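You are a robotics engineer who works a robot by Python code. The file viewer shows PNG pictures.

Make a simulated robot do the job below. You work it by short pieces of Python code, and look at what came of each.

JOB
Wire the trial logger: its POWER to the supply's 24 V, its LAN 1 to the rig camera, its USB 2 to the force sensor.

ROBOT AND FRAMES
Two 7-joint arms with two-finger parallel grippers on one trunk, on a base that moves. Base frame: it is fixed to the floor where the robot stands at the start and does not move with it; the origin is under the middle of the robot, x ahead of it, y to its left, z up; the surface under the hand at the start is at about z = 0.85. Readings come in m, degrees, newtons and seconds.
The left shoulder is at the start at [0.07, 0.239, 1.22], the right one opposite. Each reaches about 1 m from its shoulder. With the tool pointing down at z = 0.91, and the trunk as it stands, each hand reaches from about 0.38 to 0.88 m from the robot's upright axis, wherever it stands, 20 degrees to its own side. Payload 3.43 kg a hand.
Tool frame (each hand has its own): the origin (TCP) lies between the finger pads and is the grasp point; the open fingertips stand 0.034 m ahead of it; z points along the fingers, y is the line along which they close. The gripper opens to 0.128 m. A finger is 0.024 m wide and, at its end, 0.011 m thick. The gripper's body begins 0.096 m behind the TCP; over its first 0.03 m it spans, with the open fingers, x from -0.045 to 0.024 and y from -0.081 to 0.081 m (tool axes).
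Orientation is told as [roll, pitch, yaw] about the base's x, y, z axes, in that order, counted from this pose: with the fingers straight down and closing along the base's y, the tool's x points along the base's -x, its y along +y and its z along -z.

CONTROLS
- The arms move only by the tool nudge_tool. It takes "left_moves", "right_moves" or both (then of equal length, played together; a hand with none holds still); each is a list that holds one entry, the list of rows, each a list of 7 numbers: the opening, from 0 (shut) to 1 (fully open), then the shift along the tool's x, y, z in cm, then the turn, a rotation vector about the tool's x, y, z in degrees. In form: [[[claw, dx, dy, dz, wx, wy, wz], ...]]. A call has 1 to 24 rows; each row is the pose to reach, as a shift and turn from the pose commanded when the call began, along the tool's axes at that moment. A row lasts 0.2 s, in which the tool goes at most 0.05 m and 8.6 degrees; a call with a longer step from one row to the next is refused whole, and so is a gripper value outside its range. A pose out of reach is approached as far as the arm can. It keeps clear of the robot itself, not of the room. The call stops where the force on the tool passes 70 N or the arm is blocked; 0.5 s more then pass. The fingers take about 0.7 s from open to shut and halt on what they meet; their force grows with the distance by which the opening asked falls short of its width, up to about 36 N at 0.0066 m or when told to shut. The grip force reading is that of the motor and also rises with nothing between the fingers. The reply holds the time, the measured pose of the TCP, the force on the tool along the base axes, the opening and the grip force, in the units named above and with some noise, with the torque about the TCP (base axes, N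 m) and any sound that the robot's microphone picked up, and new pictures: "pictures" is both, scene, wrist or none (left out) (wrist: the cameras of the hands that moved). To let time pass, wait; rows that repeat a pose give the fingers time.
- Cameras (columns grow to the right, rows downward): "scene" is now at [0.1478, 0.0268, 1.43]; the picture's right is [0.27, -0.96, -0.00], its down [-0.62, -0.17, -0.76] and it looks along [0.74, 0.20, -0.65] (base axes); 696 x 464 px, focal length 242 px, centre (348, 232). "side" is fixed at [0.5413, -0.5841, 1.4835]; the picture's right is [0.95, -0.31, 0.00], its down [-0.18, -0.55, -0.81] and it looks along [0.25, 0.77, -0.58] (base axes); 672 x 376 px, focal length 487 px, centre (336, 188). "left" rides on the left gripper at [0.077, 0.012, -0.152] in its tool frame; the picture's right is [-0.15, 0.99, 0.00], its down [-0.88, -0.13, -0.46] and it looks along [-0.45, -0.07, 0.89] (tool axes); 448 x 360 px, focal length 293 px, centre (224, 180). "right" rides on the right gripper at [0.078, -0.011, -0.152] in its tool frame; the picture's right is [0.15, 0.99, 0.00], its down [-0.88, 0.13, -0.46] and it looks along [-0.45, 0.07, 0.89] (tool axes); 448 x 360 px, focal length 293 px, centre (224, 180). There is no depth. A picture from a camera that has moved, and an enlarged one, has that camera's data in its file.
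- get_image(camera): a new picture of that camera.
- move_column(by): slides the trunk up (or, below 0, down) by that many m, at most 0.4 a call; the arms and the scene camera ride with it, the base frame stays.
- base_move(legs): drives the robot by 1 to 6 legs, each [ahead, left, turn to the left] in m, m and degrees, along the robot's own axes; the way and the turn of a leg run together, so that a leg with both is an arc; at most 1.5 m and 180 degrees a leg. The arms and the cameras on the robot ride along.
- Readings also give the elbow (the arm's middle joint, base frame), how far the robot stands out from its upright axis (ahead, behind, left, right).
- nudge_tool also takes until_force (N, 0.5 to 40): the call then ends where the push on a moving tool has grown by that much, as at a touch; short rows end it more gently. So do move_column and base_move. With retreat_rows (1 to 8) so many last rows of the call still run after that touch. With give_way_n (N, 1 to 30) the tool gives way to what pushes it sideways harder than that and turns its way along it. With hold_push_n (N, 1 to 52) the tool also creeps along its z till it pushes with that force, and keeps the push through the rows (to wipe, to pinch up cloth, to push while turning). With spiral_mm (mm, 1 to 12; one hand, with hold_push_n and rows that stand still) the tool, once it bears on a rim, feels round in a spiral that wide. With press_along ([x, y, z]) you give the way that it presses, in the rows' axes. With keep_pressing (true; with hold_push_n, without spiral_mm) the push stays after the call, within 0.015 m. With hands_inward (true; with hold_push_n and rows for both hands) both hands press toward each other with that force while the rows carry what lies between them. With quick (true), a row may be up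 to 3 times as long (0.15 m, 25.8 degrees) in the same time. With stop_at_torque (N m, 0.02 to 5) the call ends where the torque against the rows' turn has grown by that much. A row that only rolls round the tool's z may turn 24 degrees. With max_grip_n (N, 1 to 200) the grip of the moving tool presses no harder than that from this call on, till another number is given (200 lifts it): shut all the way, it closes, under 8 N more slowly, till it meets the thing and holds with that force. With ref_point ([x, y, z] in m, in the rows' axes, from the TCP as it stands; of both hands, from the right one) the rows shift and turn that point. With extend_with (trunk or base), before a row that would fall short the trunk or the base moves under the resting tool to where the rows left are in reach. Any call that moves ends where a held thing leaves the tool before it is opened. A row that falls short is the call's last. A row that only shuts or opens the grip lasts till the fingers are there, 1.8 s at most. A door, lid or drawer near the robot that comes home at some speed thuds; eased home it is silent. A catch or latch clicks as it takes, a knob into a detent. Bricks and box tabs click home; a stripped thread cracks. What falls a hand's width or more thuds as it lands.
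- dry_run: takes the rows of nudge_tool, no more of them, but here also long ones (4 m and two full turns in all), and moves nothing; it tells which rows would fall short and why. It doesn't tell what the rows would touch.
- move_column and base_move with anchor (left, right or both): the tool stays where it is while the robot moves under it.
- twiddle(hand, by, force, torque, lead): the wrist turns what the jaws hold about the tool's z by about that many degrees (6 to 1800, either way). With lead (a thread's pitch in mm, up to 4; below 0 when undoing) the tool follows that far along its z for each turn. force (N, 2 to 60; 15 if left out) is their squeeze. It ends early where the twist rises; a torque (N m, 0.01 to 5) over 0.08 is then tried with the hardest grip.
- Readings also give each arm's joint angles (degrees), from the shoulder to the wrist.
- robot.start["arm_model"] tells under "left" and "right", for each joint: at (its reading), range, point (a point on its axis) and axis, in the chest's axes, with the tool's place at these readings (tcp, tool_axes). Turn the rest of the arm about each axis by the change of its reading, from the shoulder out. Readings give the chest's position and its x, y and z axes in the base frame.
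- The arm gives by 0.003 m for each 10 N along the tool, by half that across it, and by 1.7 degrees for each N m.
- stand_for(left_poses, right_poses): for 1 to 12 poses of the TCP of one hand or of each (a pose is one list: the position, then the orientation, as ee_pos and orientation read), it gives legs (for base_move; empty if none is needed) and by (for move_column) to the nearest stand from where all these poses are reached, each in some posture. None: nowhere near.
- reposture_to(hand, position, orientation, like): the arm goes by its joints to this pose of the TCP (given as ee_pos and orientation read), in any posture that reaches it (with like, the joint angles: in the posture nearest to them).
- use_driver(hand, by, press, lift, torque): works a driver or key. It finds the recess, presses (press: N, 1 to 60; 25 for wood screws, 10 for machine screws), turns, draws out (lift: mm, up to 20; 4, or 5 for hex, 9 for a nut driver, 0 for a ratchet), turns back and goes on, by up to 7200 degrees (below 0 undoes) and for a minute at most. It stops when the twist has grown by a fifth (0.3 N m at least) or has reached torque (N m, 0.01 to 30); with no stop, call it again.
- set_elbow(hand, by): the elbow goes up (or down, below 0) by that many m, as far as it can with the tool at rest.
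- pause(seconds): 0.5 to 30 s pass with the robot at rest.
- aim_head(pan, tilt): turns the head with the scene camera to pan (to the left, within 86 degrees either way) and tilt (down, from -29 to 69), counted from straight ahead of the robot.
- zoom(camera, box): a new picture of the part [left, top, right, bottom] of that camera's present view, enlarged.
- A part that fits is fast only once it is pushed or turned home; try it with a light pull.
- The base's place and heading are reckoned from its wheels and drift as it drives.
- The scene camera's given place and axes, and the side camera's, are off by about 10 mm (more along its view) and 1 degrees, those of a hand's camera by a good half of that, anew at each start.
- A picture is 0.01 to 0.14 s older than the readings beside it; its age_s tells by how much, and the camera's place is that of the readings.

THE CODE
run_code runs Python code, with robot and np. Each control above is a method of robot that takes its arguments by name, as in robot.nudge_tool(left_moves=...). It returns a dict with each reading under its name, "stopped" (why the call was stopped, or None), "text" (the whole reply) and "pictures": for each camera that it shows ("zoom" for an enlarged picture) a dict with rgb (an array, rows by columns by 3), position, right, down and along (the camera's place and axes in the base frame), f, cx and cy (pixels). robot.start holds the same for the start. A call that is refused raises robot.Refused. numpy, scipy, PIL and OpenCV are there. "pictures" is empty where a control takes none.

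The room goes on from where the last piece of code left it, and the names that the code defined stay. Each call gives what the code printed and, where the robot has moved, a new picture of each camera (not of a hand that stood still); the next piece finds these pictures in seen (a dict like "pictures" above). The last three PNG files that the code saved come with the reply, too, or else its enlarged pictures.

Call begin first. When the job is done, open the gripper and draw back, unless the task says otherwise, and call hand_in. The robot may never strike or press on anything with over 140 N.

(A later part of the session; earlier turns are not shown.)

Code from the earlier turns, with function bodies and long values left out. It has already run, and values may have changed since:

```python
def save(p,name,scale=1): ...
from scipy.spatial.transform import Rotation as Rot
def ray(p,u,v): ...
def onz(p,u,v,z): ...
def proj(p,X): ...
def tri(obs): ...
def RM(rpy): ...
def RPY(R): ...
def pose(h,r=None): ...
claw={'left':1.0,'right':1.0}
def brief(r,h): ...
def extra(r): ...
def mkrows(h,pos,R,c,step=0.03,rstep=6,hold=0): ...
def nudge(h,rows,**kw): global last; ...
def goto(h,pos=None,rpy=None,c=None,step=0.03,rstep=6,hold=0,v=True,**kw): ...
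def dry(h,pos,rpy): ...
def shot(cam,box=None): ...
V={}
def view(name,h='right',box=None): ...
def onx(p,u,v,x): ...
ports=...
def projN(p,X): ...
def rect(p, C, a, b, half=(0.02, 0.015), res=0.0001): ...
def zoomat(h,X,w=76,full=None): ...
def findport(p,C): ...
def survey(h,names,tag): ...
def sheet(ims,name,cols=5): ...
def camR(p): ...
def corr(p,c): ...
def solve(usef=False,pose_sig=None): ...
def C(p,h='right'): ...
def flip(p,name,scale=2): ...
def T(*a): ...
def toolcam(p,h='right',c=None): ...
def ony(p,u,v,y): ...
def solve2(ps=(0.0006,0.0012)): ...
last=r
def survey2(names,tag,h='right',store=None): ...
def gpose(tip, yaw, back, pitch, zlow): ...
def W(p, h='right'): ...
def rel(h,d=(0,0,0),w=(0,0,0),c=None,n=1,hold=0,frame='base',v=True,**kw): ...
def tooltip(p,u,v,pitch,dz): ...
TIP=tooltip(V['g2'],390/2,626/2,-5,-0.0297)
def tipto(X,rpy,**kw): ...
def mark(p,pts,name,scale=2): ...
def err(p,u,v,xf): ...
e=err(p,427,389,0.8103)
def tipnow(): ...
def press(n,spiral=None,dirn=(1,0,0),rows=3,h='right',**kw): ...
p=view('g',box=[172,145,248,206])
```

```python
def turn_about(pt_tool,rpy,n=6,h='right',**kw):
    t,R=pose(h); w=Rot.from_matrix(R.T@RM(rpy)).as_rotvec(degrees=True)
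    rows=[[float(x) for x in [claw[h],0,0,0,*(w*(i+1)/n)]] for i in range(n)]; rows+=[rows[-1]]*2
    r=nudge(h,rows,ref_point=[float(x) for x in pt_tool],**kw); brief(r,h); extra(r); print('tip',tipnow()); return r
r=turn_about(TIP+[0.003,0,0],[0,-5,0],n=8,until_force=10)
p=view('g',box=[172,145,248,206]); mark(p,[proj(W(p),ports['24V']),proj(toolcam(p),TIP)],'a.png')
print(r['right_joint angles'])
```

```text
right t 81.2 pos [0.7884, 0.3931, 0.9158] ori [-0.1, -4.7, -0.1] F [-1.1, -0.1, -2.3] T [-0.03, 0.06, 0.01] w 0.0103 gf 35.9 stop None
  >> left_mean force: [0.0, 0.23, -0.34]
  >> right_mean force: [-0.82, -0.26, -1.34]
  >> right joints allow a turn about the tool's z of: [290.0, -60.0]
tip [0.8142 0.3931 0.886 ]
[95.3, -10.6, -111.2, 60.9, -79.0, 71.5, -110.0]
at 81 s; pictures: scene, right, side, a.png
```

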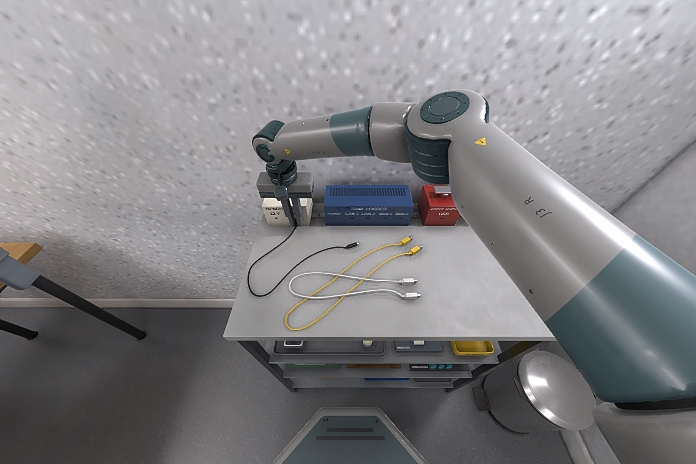

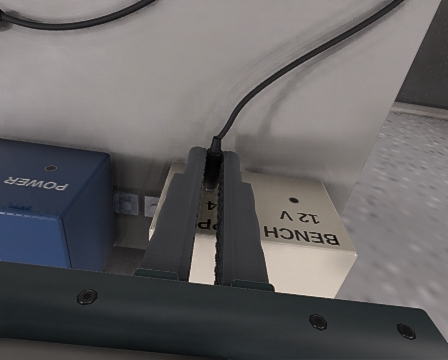

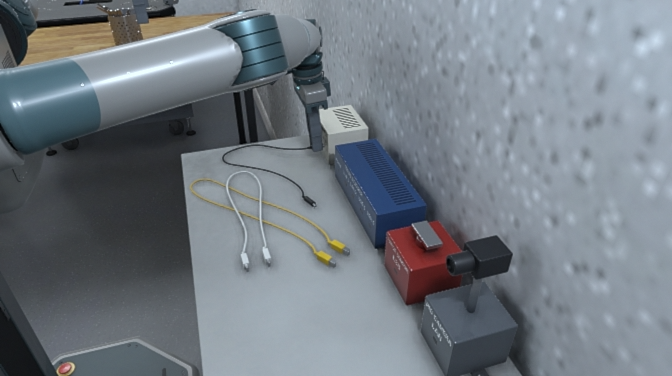

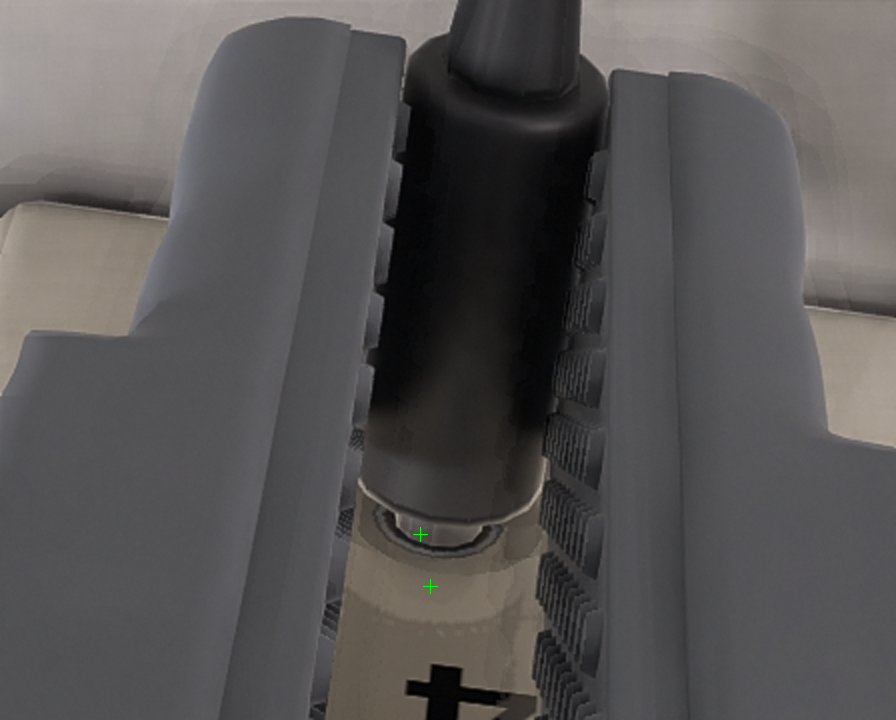

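```python
def pushin(dist,F,step=0.0007,dz=0):
    n=min(24,int(np.ceil(dist/step)))
    r=rel('right',[dist,0,dz],n=n,until_force=F); print('tip',tipnow()); return r
r=pushin(0.012,20)
p=view('g',box=[172,145,248,206]); mark(p,[proj(W(p),ports['24V']),proj(toolcam(p),TIP)],'a.png')
save(shot('side',[280,105,392,168]),'b.png',1.3)
```

```text
right t 85.1 pos [0.7931, 0.3918, 0.917] ori [-0.3, -3.7, -0.1] F [-16.8, -3.8, -1.7] T [-0.11, 0.48, -0.07] w 0.0103 gf 36.2 stop None
  >> right joints allow a turn about the tool's z of: [300.0, -60.0]
  >> heard: snap
tip [0.8184 0.3917 0.8867]
at 85 s; pictures: scene, right, side, a.png, b.png
```

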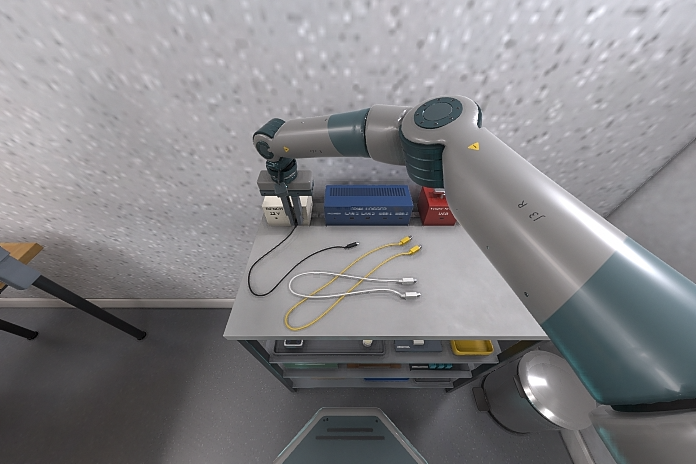

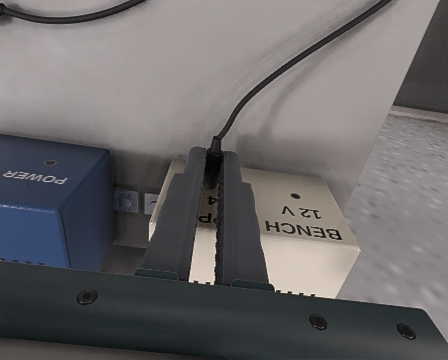

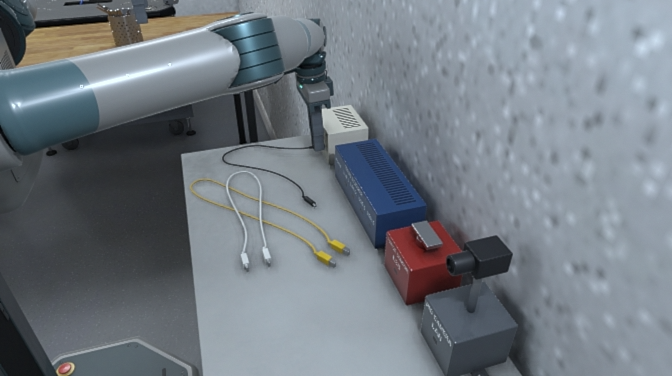

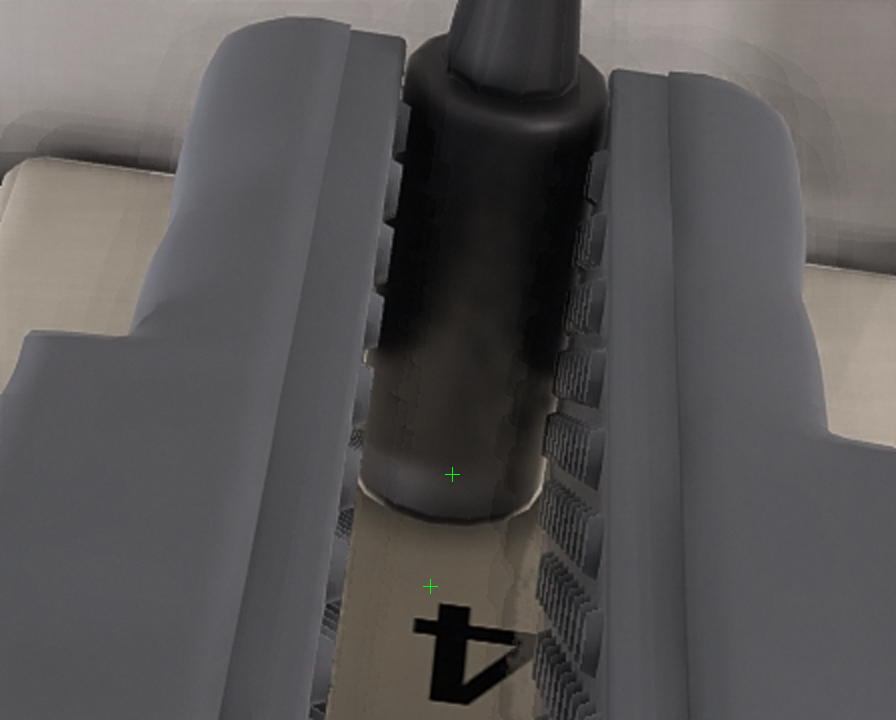

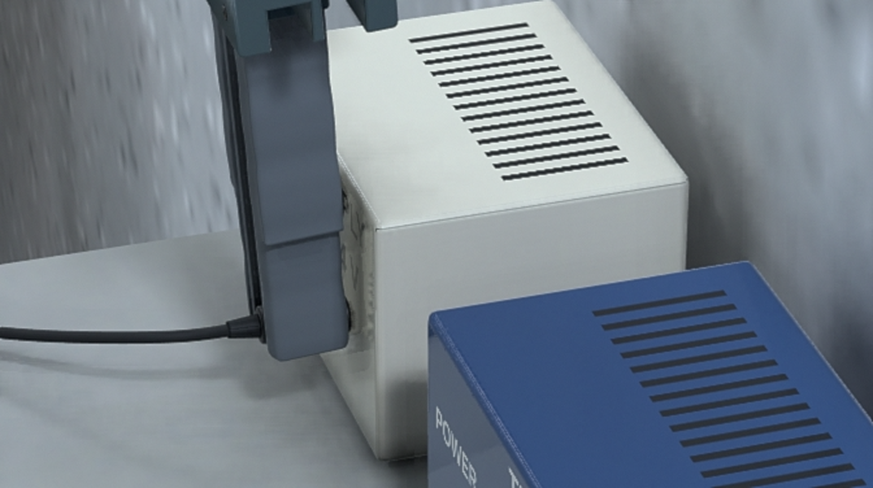

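```python
def mf(r,h='right'):
    import re
    m=re.search(h+r'_mean force: \[(.*?)\]',r['text'])
    return np.array([float(x) for x in m.group(1).split(',')]) if m else np.array(r[h+'_force'])
for d in [0.004,0.002,0.0015,0.001,0.001]:
    r=rel('right',[-d,0,0],n=2,hold=3,v=False); F=mf(r); print(F,tipnow(),[l for l in r['text'].split('\n') if 'heard' in l])
    if F[0]>2.0: break
```

```text
[-9.6  -2.43 -0.81] [0.8184 0.3917 0.8867] []
[-4.66 -0.85 -1.25] [0.8185 0.3917 0.8868] []
[-1.67 -0.71 -2.21] [0.8184 0.3916 0.8868] []
[ 1.22  0.45 -2.31] [0.8188 0.392  0.8862] []
[ 4.88  0.56 -2.32] [0.8188 0.392  0.8861] []
at 91 s; pictures: scene, side
```

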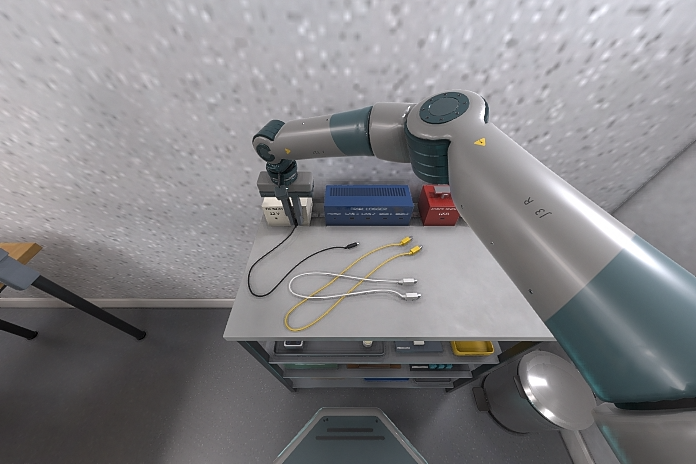

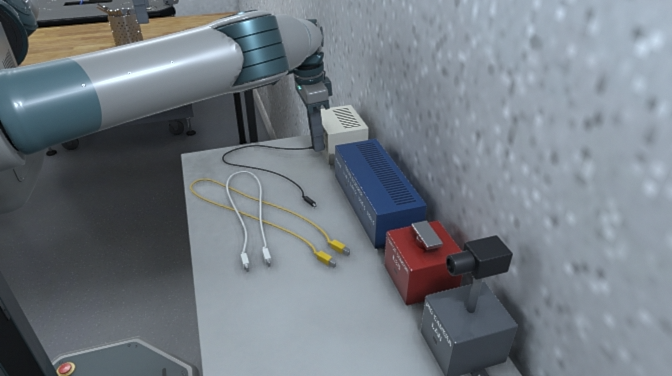

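```python
rel('right',[0.0017,0,-0.0004],n=1,hold=1,v=False)
rel('right',c=0.25,hold=2)
rel('right',[-0.008,0,0.05],n=4,hold=1,v=False)
save(shot('side',[280,105,392,168]),'b.png',1.3)
pos,R=gpose([0.7379,0.2060],-66.4,0.025,-5,0.875)
goto('right',pos+[0,0,0.05],R,c=0.25,v=False)
goto('right',pos,R,c=0.25,hold=2)
p=view('g',box=[165,115,265,195]); save(p,'a.png',2)
```

```text
right t 92.0 pos [0.7924, 0.3917, 0.9163] ori [-0.1, -5.1, 0.0] F [-0.4, 0.4, -0.2] T [0.01, -0.01, 0.0] w 0.0314 gf 0.0 stop None
  >> left_mean force: [-0.19, -0.11, -0.28]
  >> right_mean force: [0.11, -0.1, -0.53]
  >> right joints allow a turn about the tool's z of: [290.0, -60.0]
right t 97.2 pos [0.7262, 0.2304, 0.9107] ori [-0.2, -4.9, -66.3] F [-0.5, -0.7, 0.2] T [0.01, -0.02, -0.02] w 0.0314 gf 0.2 stop None
  >> left_mean force: [0.19, -0.28, -0.31]
  >> right_mean force: [-0.03, 0.01, -0.6]
  >> right joints allow a turn about the tool's z of: [220.0, -130.0]
at 97 s; pictures: scene, right, side, b.png, a.png
```

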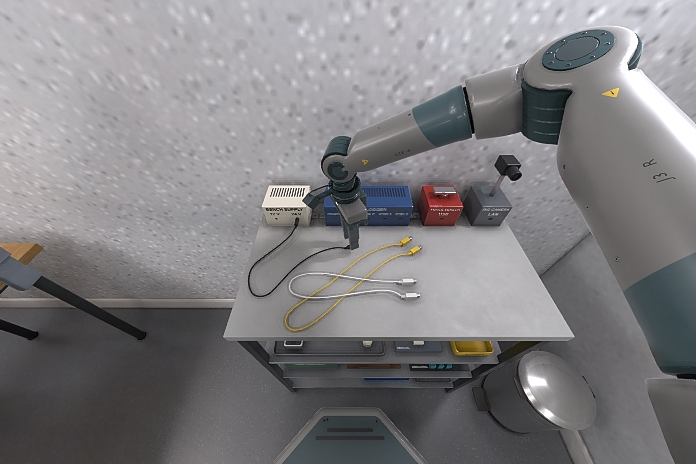

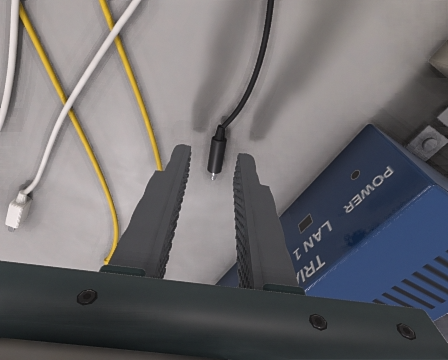

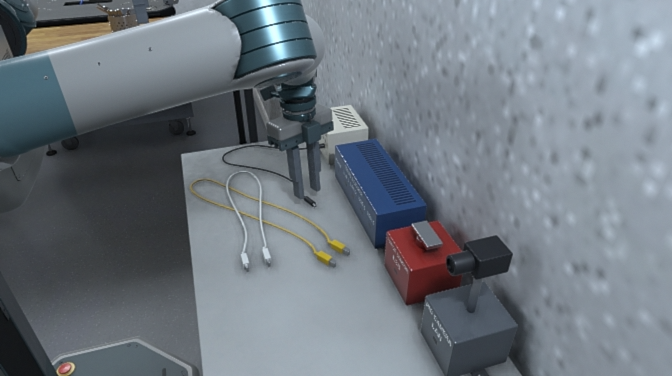

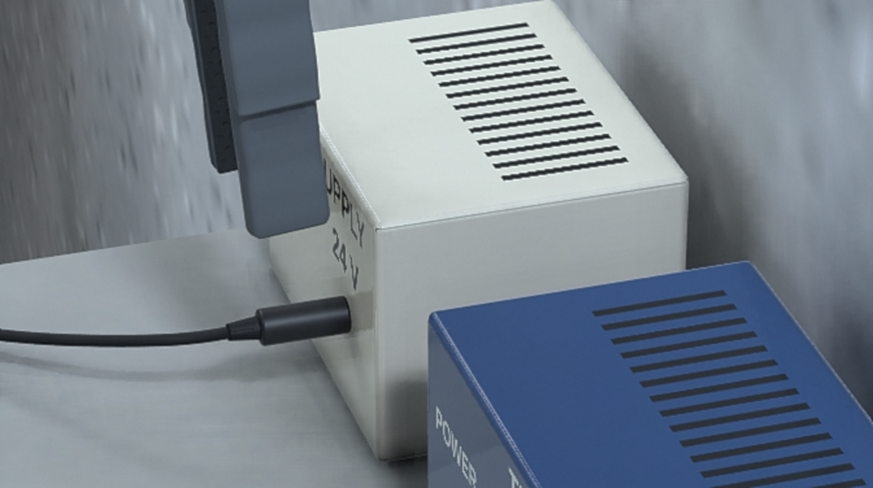

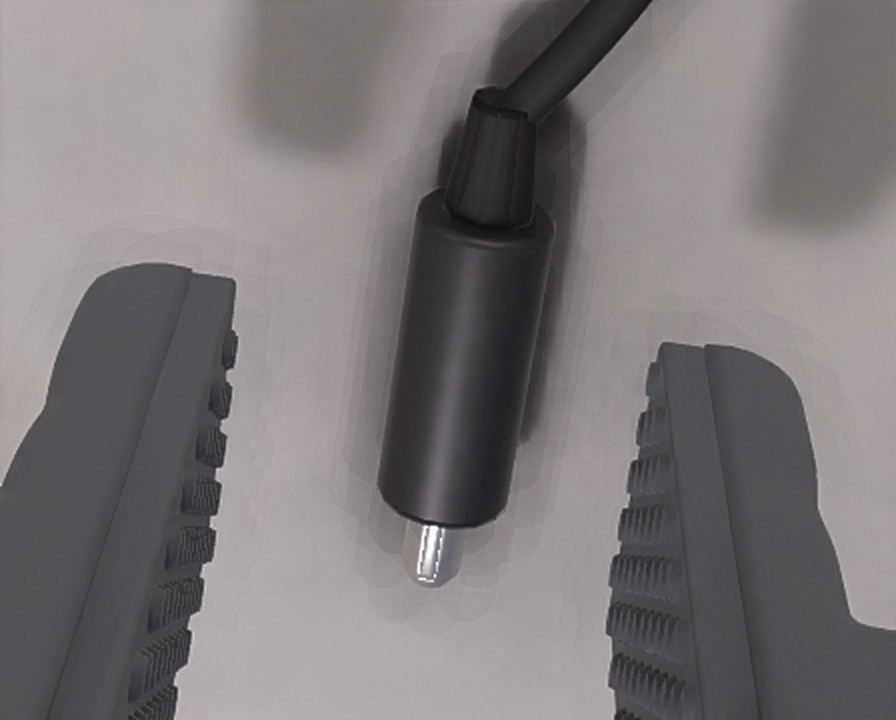

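```python
def axis(p,fr,bk,z):
    q=W(p); A=onz(q,fr[0]/2,fr[1]/2,z); B=onz(q,bk[0]/2,bk[1]/2,z); yaw=np.degrees(np.arctan2(*(A-B)[[1,0]])); print(A,B,yaw,np.linalg.norm(A-B)); return A,B,yaw
def grab(A,yaw,back,pitch,up=0.0007):
    pos,R=gpose(A,yaw,back,pitch,0.856)
    goto('right',pos,R,hold=1,v=False)
    r=rel('right',[0,0,-0.012],n=12,until_force=3,v=False); brief(r,'right')
    rel('right',[0,0,up],v=False)
    r=rel('right',c=0.0,hold=2,v=False); brief(r,'right')
A,B,yaw=axis(p,(443,497),(485,222),0.856)
grab(A,yaw,0.016,-5)
r=rel('right',[0,0,0.03],n=4,hold=1)
p=view('g2',box=[165,125,265,205]); save(p,'b.png',2)
```

```text
[0.7361 0.2138 0.856 ] [0.7251 0.2384 0.856 ] -65.92890043866639 0.026948399504257713
right t 100.2 pos [0.7276, 0.2322, 0.8857] ori [0.2, -5.2, -66.0] F [0.3, 0.9, -0.2] T [-0.02, -0.01, 0.02] w 0.0314 gf 0.0 stop stopped in row 9 (right hand): the force on the tool changed by as much as was asked; the commanded pose now lies on the row's line, as far along as the tool got
right t 101.5 pos [0.7275, 0.232, 0.8858] ori [0.1, -5.3, -66.0] F [0.6, -0.2, 0.2] T [0.02, 0.01, 0.0] w 0.0106 gf 36.0 stop None
right t 102.7 pos [0.7294, 0.2325, 0.914] ori [0.0, -5.2, -65.8] F [0.1, 0.3, -0.3] T [0.0, -0.03, 0.0] w 0.0106 gf 35.6 stop None
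  >> right joints allow a turn about the tool's z of: [220.0, -130.0]
at 103 s; pictures: scene, right, side, b.png
```

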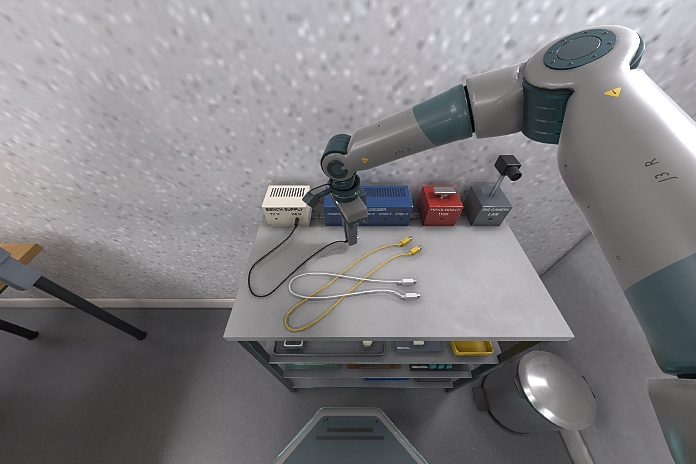

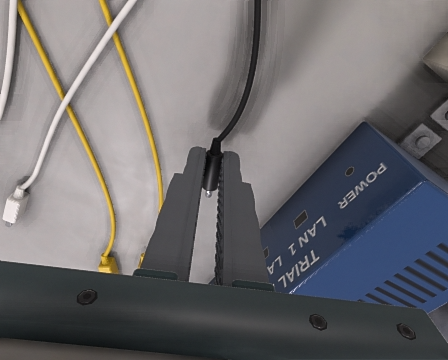

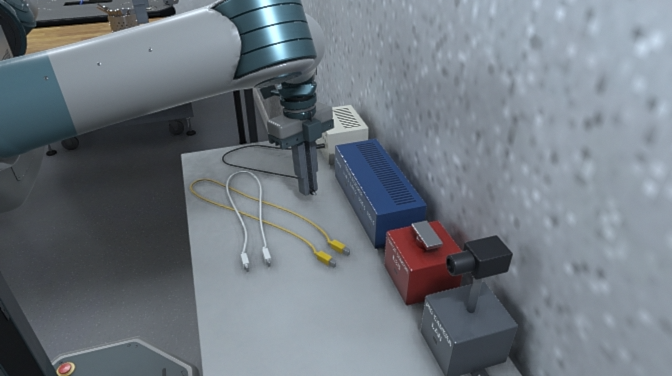

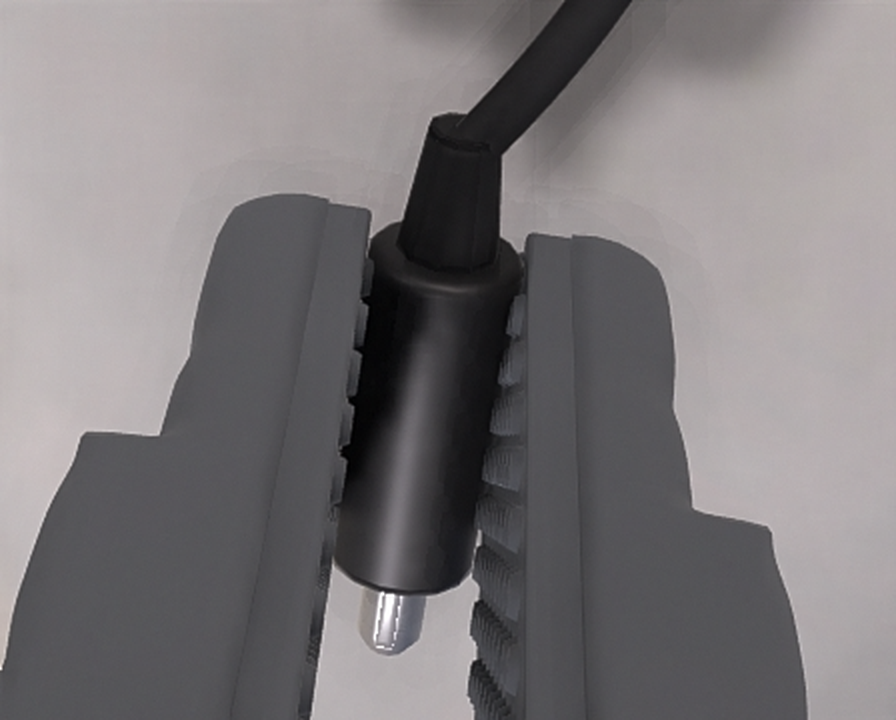

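```python
TIP=tooltip(V['g2'],388/2,643/2,-5,-0.0297); print(TIP)
tipto(ports['POWER']+[-0.03,0,0.0],[0,-5,0],step=0.015,rstep=5,v=False)
tipto(ports['POWER']+[-0.008,0,0.0],[0,-5,0],step=0.01,hold=2)
p=view('g',box=[172,165,248,226]); mark(p,[proj(W(p),ports['POWER']),proj(toolcam(p),TIP)],'a.png')
```

```text
[-0.025   0.0002  0.032 ]
right t 107.2 pos [0.7762, 0.2781, 0.9169] ori [-0.2, -5.0, 0.0] F [-0.2, 0.1, -0.1] T [0.0, -0.01, -0.03] w 0.0106 gf 35.9 stop None
  >> left_mean force: [-0.17, -0.22, -0.13]
  >> right_mean force: [0.0, 0.25, -0.21]
  >> right joints allow a turn about the tool's z of: [290.0, -60.0]
at 107 s; pictures: scene, right, side, a.png
```

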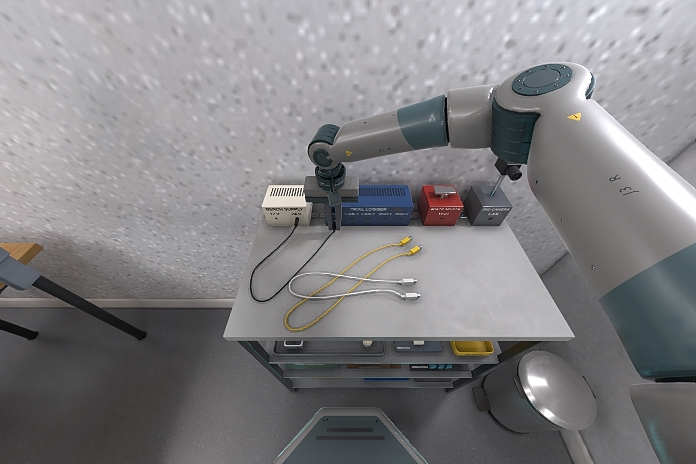

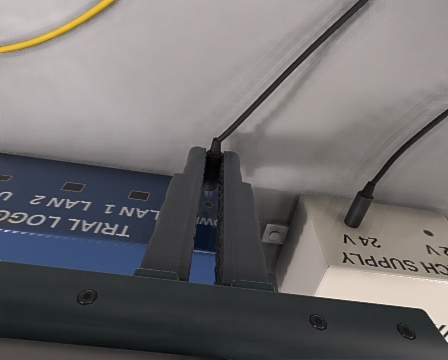

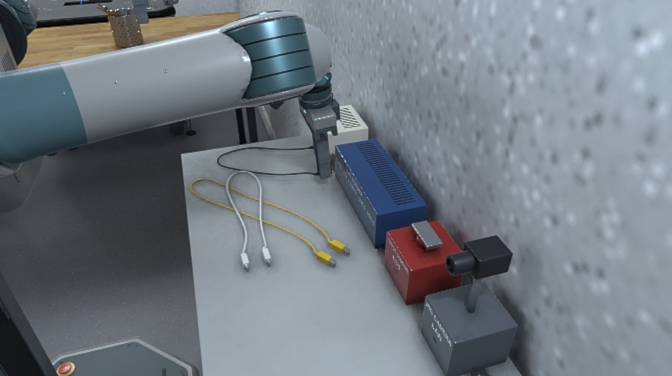

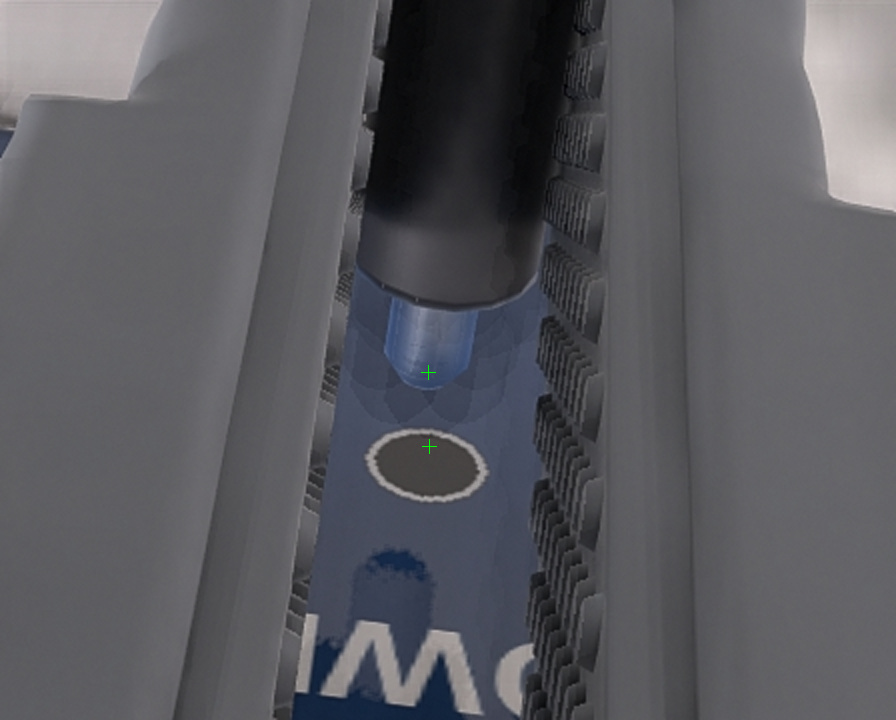

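```python
def avgpose(h='right',n=5):
    global last
    ts=[];Rs=[]
    for i in range(n):
        last=robot.pause(seconds=0.5); t,R=pose(h); ts.append(t);Rs.append(R)
    t=np.mean(ts,0); R=Rot.from_matrix(np.array(Rs)).mean().as_matrix()
    last=dict(last); last[h+'_ee_pos']=list(t); last[h+'_orientation']=list(RPY(R))
    return np.std(ts,0)
print(avgpose(),pose('right')[0],RPY(pose('right')[1]))
p=view('g',box=[172,165,248,226]); e=err(p,427,465,0.8103)
rel('right',[e[0]-0.002,e[1],0.5*e[2]],n=3,hold=2,v=False); print(avgpose(),tipnow())
p=view('g',box=[172,165,248,226]); mark(p,[proj(W(p),ports['POWER']),proj(toolcam(p),TIP)],'a.png')
```

```text
[0. 0. 0.] [0.7763 0.278  0.9169] [-0.2 -5.   0. ]
port [0.8103 0.2789 0.8883] port-tip [0.0063 0.0008 0.0011]
[0. 0. 0.] [0.8068 0.2808 0.8866]
at 113 s; pictures: scene, right, side, a.png
```

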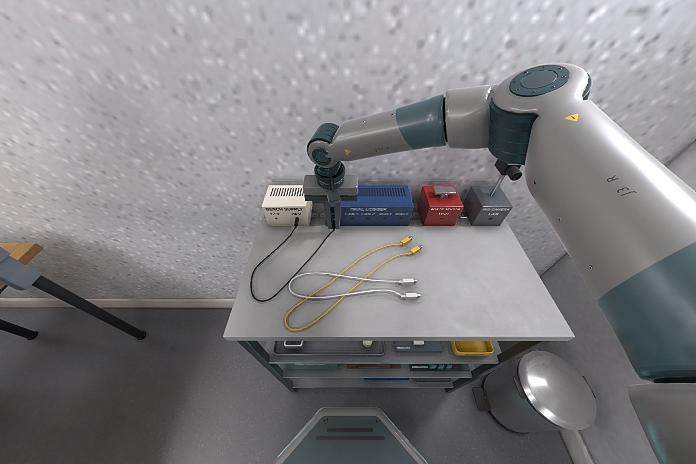

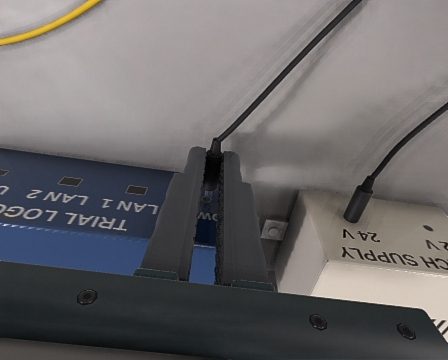

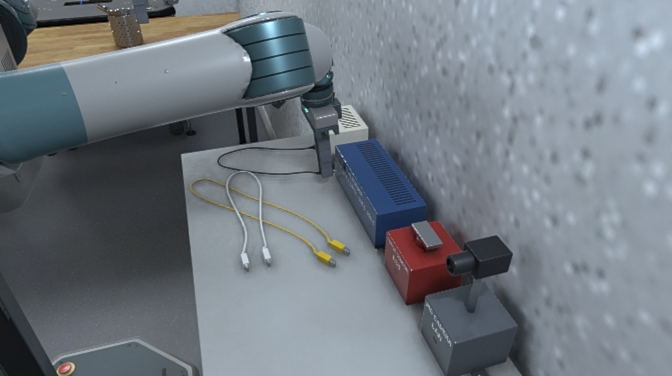

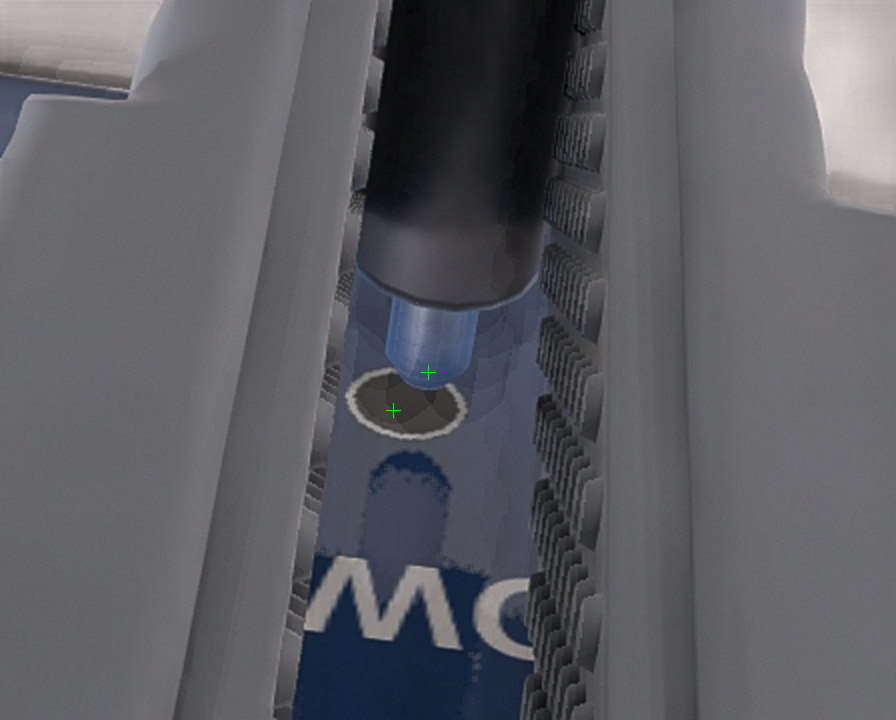

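```python
e=err(p,407,402,0.8103)
rel('right',[0.001,-0.0009,-0.0011],n=1,hold=2,v=False); print(tipnow())
p=view('g',box=[172,165,248,226]); mark(p,[proj(W(p),ports['POWER']),proj(toolcam(p),TIP)],'a.png')
r=pushin(0.016,12)
p=view('g',box=[172,165,248,226]); mark(p,[proj(W(p),ports['POWER']),proj(toolcam(p),TIP)],'b.png')
```

```text
port [0.8103 0.2798 0.8852] port-tip [ 0.0035 -0.001  -0.0014]
[0.8078 0.279  0.8861]
right t 118.6 pos [0.7907, 0.2784, 0.9159] ori [0.0, -4.6, 0.0] F [-1.0, 1.1, -0.4] T [0.04, 0.01, 0.03] w 0.0106 gf 36.1 stop stopped in row 20 (right hand): the force on the tool changed by as much as was asked; the commanded pose now lies on the row's line, as far along as the tool got
  >> right joints allow a turn about the tool's z of: [290.0, -60.0]
  >> stopped in row 20 (right hand): the force on the tool changed by as much as was asked; the commanded pose now lies on the row's line, as far along as the tool got
tip [0.8182 0.2786 0.886 ]
at 119 s; pictures: scene, right, side, a.png, b.png
```

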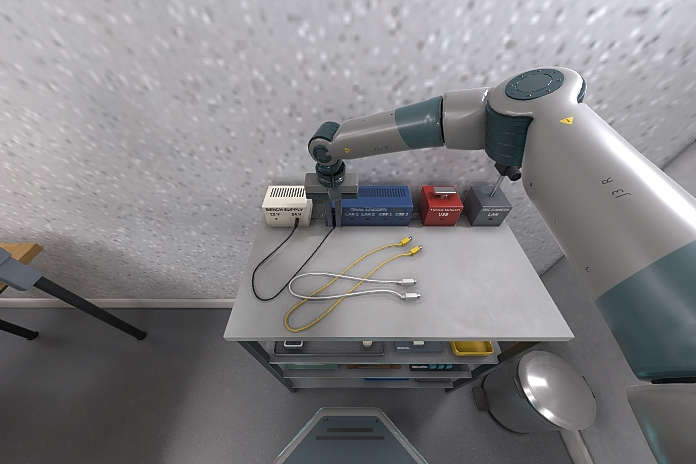

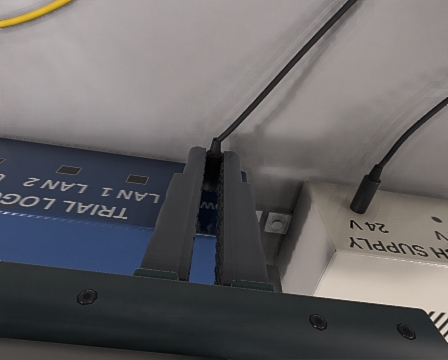

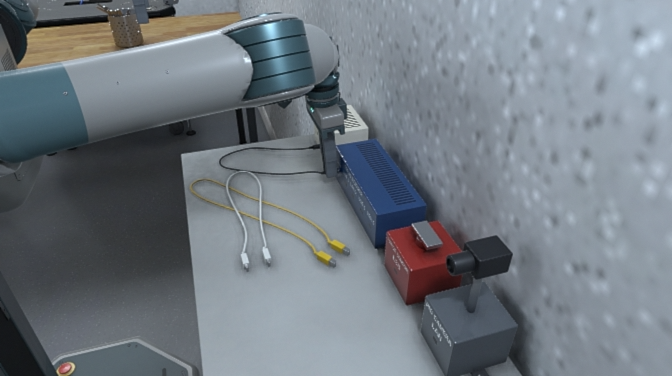

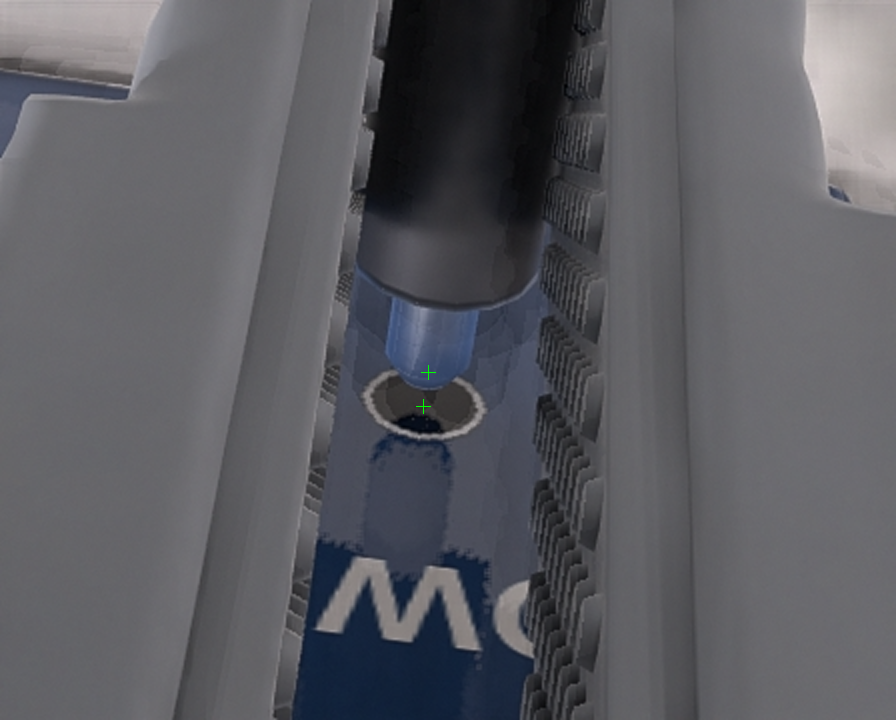

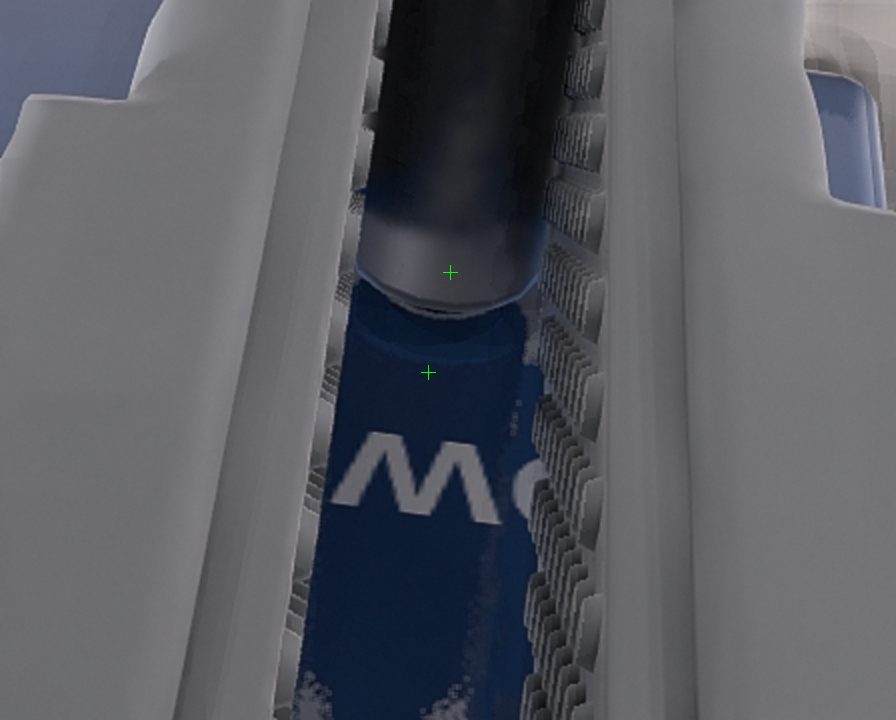

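```python
r=pushin(0.010,22)
p=view('g',box=[172,165,248,226]); mark(p,[proj(W(p),ports['POWER']),proj(toolcam(p),TIP)],'b.png')
```

```text
right t 121.9 pos [0.7937, 0.2794, 0.9159] ori [0.0, -3.7, 0.2] F [-16.4, 0.5, 1.4] T [0.01, 0.38, 0.02] w 0.0106 gf 36.0 stop None
  >> right joints allow a turn about the tool's z of: [290.0, -60.0]
  >> heard: snap
tip [0.8207 0.2797 0.8856]
at 122 s; pictures: scene, side, b.png
```

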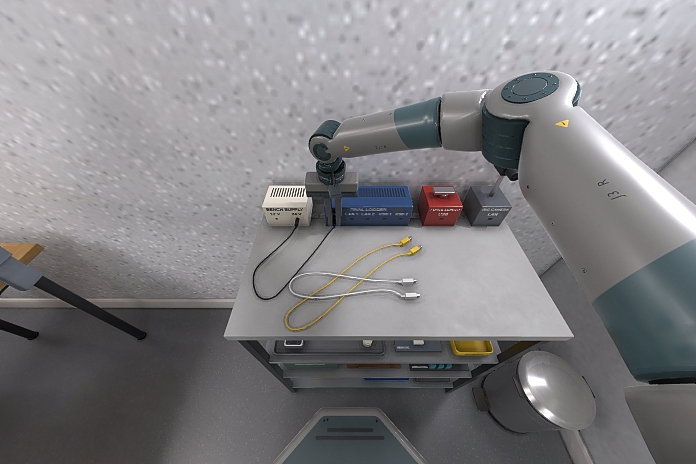

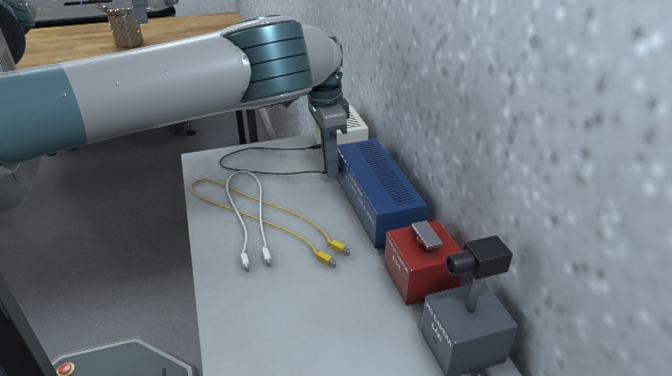

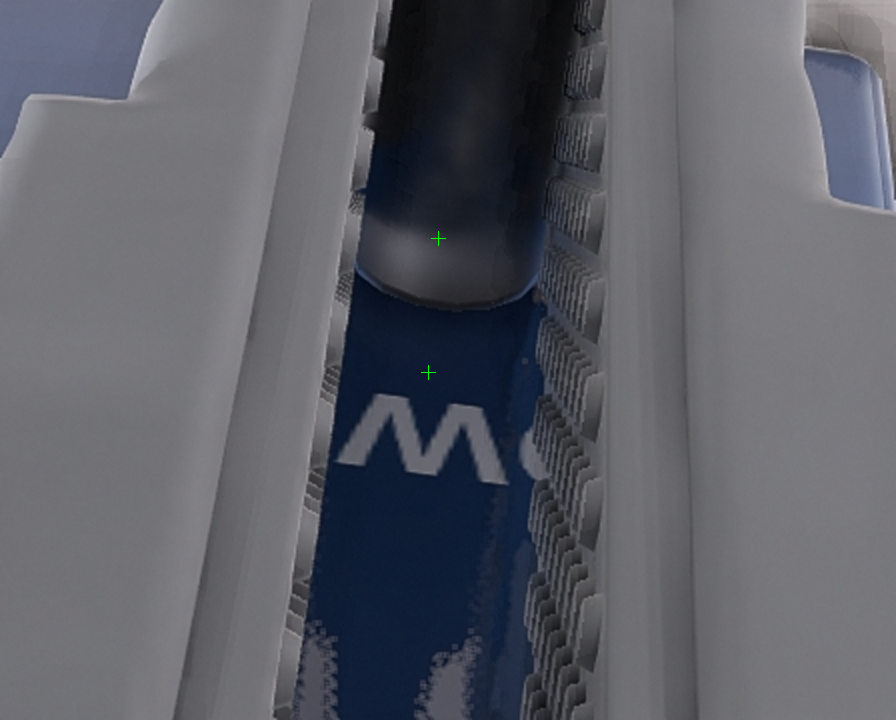

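```python
def heard(r): return [l for l in r['text'].split('\n') if 'heard' in l]
def pulltest_release(opening=0.25):
    F=np.array(last['right_force'])
    for i in range(10):
        d=float(np.clip((1.5-F[0])/3000,0.0007,0.004))
        r=rel('right',[-d,0,0],n=2,hold=3,v=False); F=mf(r); print(F,tipnow(),heard(r))
        if F[0]>2.5: break
    r=rel('right',[F[0]/2800,F[1]/4000,F[2]/4000],n=1,hold=3,v=False); print(mf(r))
    r=rel('right',c=opening,hold=2,v=False); brief(r,'right')
pulltest_release()
rel('right',[-0.008,0,0.05],n=4,hold=1,v=False)
goto('right',[0.70,0.24,1.0],[0,-10,-20],c=0.25,v=False)
save(shot('side',[270,115,400,188]),'b.png',1.3)
r=robot.base_move(legs=[[0,-0.15,0]]); last=r; print(r['robot x, y, heading'],r['stopped']); brief(r,'right')
```

```text
[-7.83  1.25  0.51] [0.8207 0.2797 0.8855] []
[-1.36  1.08 -0.4 ] [0.8208 0.2797 0.8856] []
[ 2.76  2.62 -0.27] [0.8208 0.2797 0.8856] []
[ 0.23  0.82 -0.54]
right t 127.0 pos [0.7914, 0.2803, 0.9135] ori [-0.1, -5.1, 0.1] F [0.5, 0.1, -0.2] T [-0.02, 0.01, 0.02] w 0.0317 gf 0.0 stop None
[0.1311, 0.079, 0.2] None
right t 132.1 pos [0.7011, 0.0939, 1.0024] ori [0.0, -9.8, -20.0] F [0.3, 0.0, 0.4] T [-0.05, -0.05, 0.02] w 0.0317 gf 0.0 stop None
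at 132 s; pictures: scene, right, left, side, b.png
```

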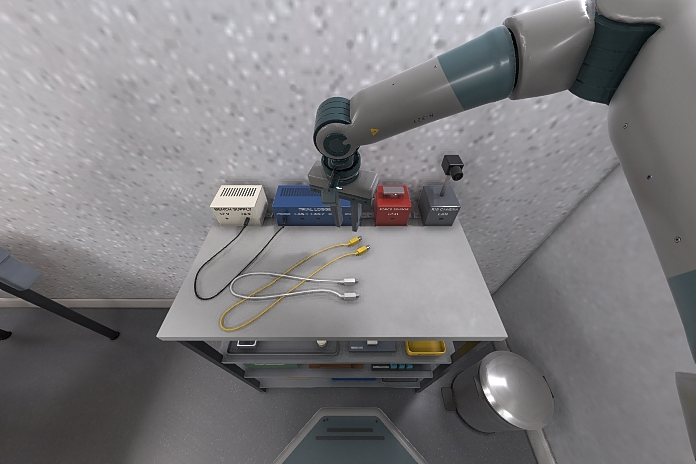

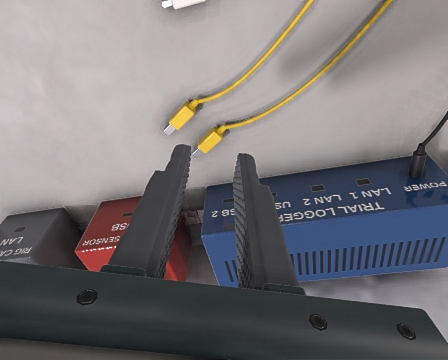

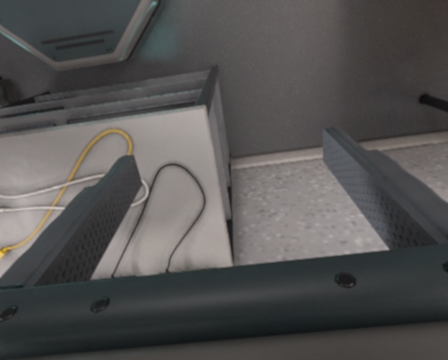

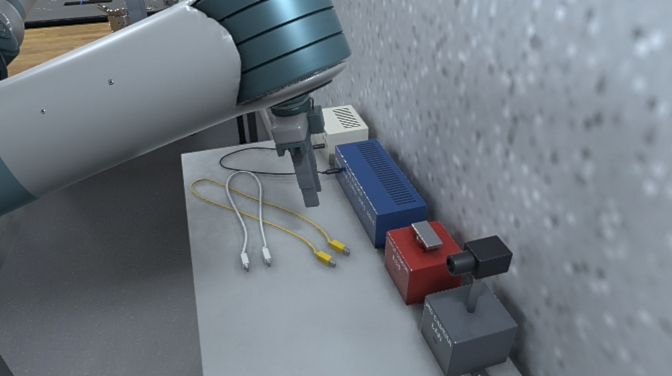

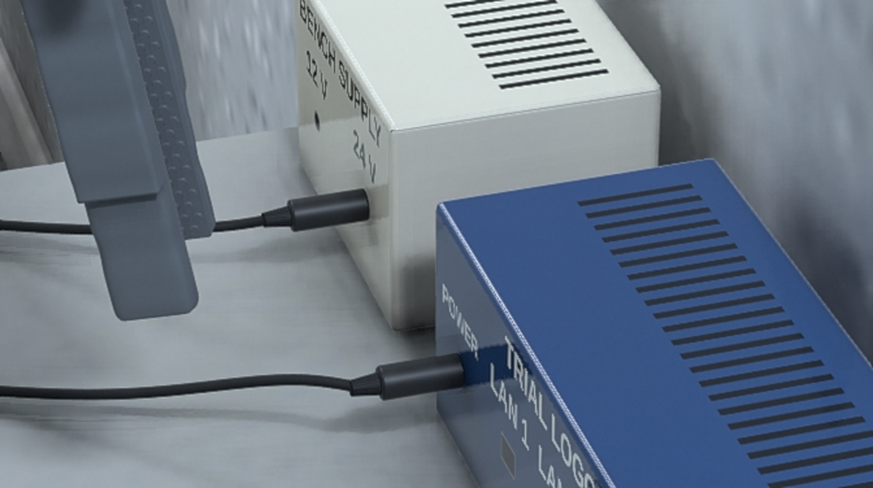

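```python
pos,R=gpose([0.752,0.0627],-56.5,0.013,0,0.88)
goto('right',pos+[0,0,0.03],R,c=0.25,v=False)
goto('right',pos,R,c=0.25,hold=2)
p=view('g',box=[160,110,270,198]); save(p,'a.png',2)
```

```text
right t 135.0 pos [0.7431, 0.0742, 0.9149] ori [0.1, 0.1, -56.5] F [-0.1, -0.3, 0.3] T [-0.03, -0.01, 0.01] w 0.0317 gf 0.1 stop None
  >> left_mean force: [0.16, -0.17, 0.33]
  >> right_mean force: [0.31, 0.03, -0.27]
  >> right joints allow a turn about the tool's z of: [240.0, -120.0]
at 135 s; pictures: scene, right, side, a.png
```

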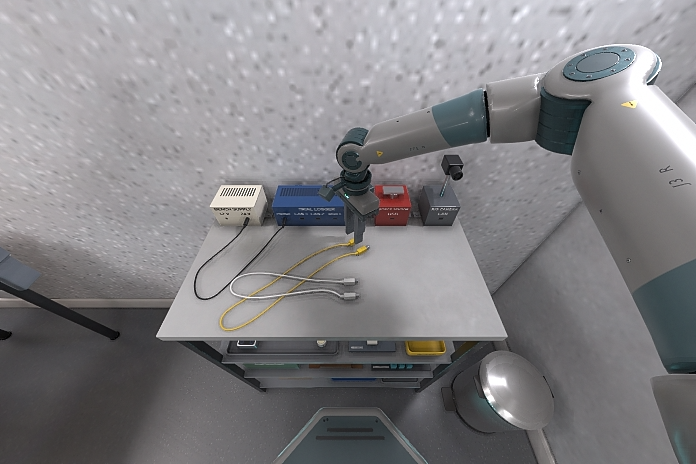

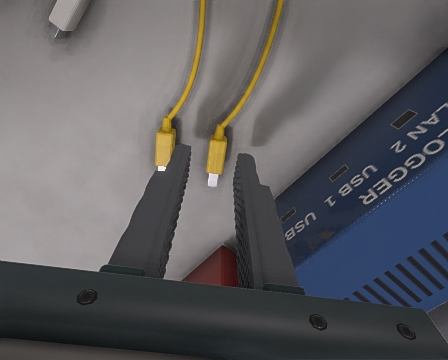

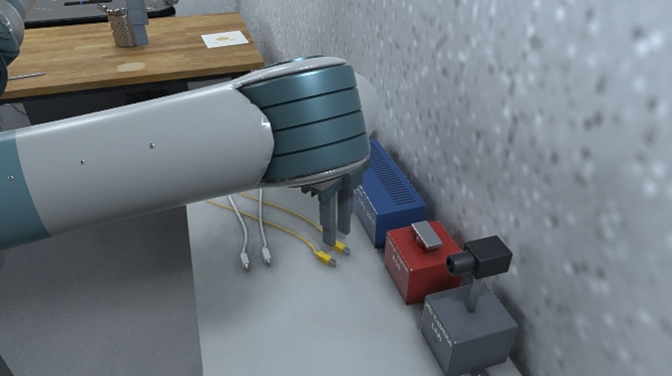

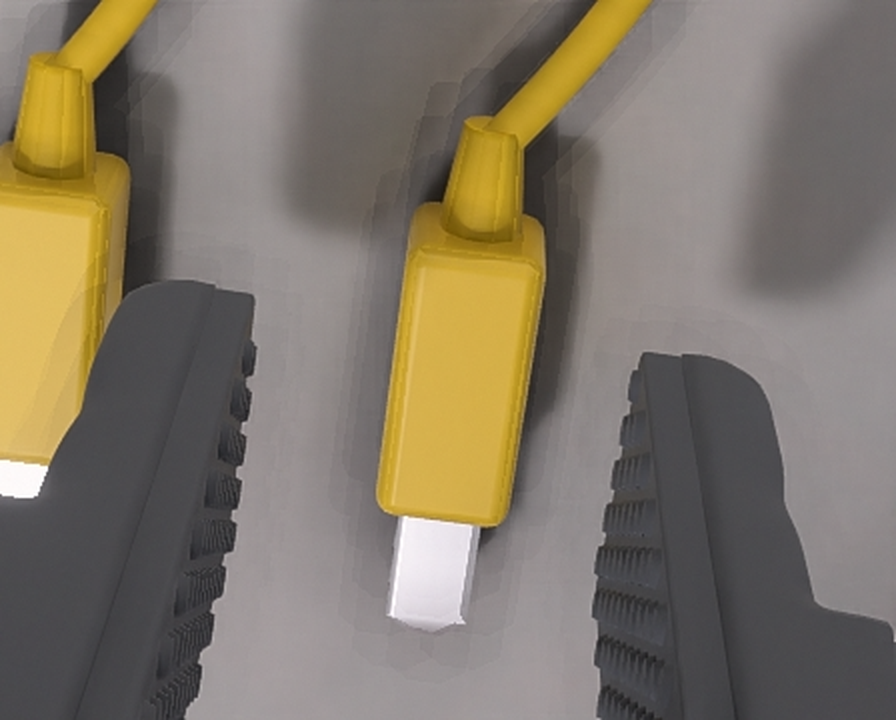

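```python
A,B,yaw=axis(p,(441,519),(475,258),0.864)
pos,R=gpose(A,yaw,0.014,0,0.8585)
goto('right',pos,R,step=0.01,hold=2)
r=rel('right',c=0.0,hold=2,max_grip_n=20)
r=rel('right',[0,0,0.03],n=4,hold=1)
p=view('g',box=[160,110,270,198]); save(p,'a.png',2)
PC=np.array([0,0,0.035])
Rr=RM([54,0,-30]); dry('right',np.array([0.745,0.13,0.862])-Rr@PC,[54,0,-30])
```

```text
[0.7534 0.0634 0.864 ] [0.7381 0.0853 0.864 ] -55.14633125195036 0.02664812578769909
right t 136.0 pos [0.7464, 0.0749, 0.893] ori [0.0, 0.1, -55.4] F [0.0, -0.4, -0.2] T [-0.02, 0.01, 0.02] w 0.0317 gf 0.1 stop None
  >> left_mean force: [-0.09, 0.12, 0.3]
  >> right_mean force: [0.58, -0.04, -0.16]
  >> right joints allow a turn about the tool's z of: [240.0, -120.0]
right t 137.8 pos [0.7465, 0.0747, 0.893] ori [-0.2, 0.0, -55.3] F [-0.2, 0.7, -0.5] T [0.04, 0.03, 0.01] w 0.0122 gf 17.5 stop None
  >> left_mean force: [0.06, 0.11, 0.11]
  >> right_mean force: [0.02, -0.04, 0.15]
  >> right joints allow a turn about the tool's z of: [240.0, -120.0]
right t 139.1 pos [0.7455, 0.0753, 0.9222] ori [-0.2, 0.0, -55.3] F [-0.3, -0.1, 0.9] T [0.03, 0.0, -0.05] w 0.0122 gf 17.8 stop None
  >> right joints allow a turn about the tool's z of: [240.0, -120.0]
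every row is in reach
at 139 s; pictures: scene, right, side, a.png
```

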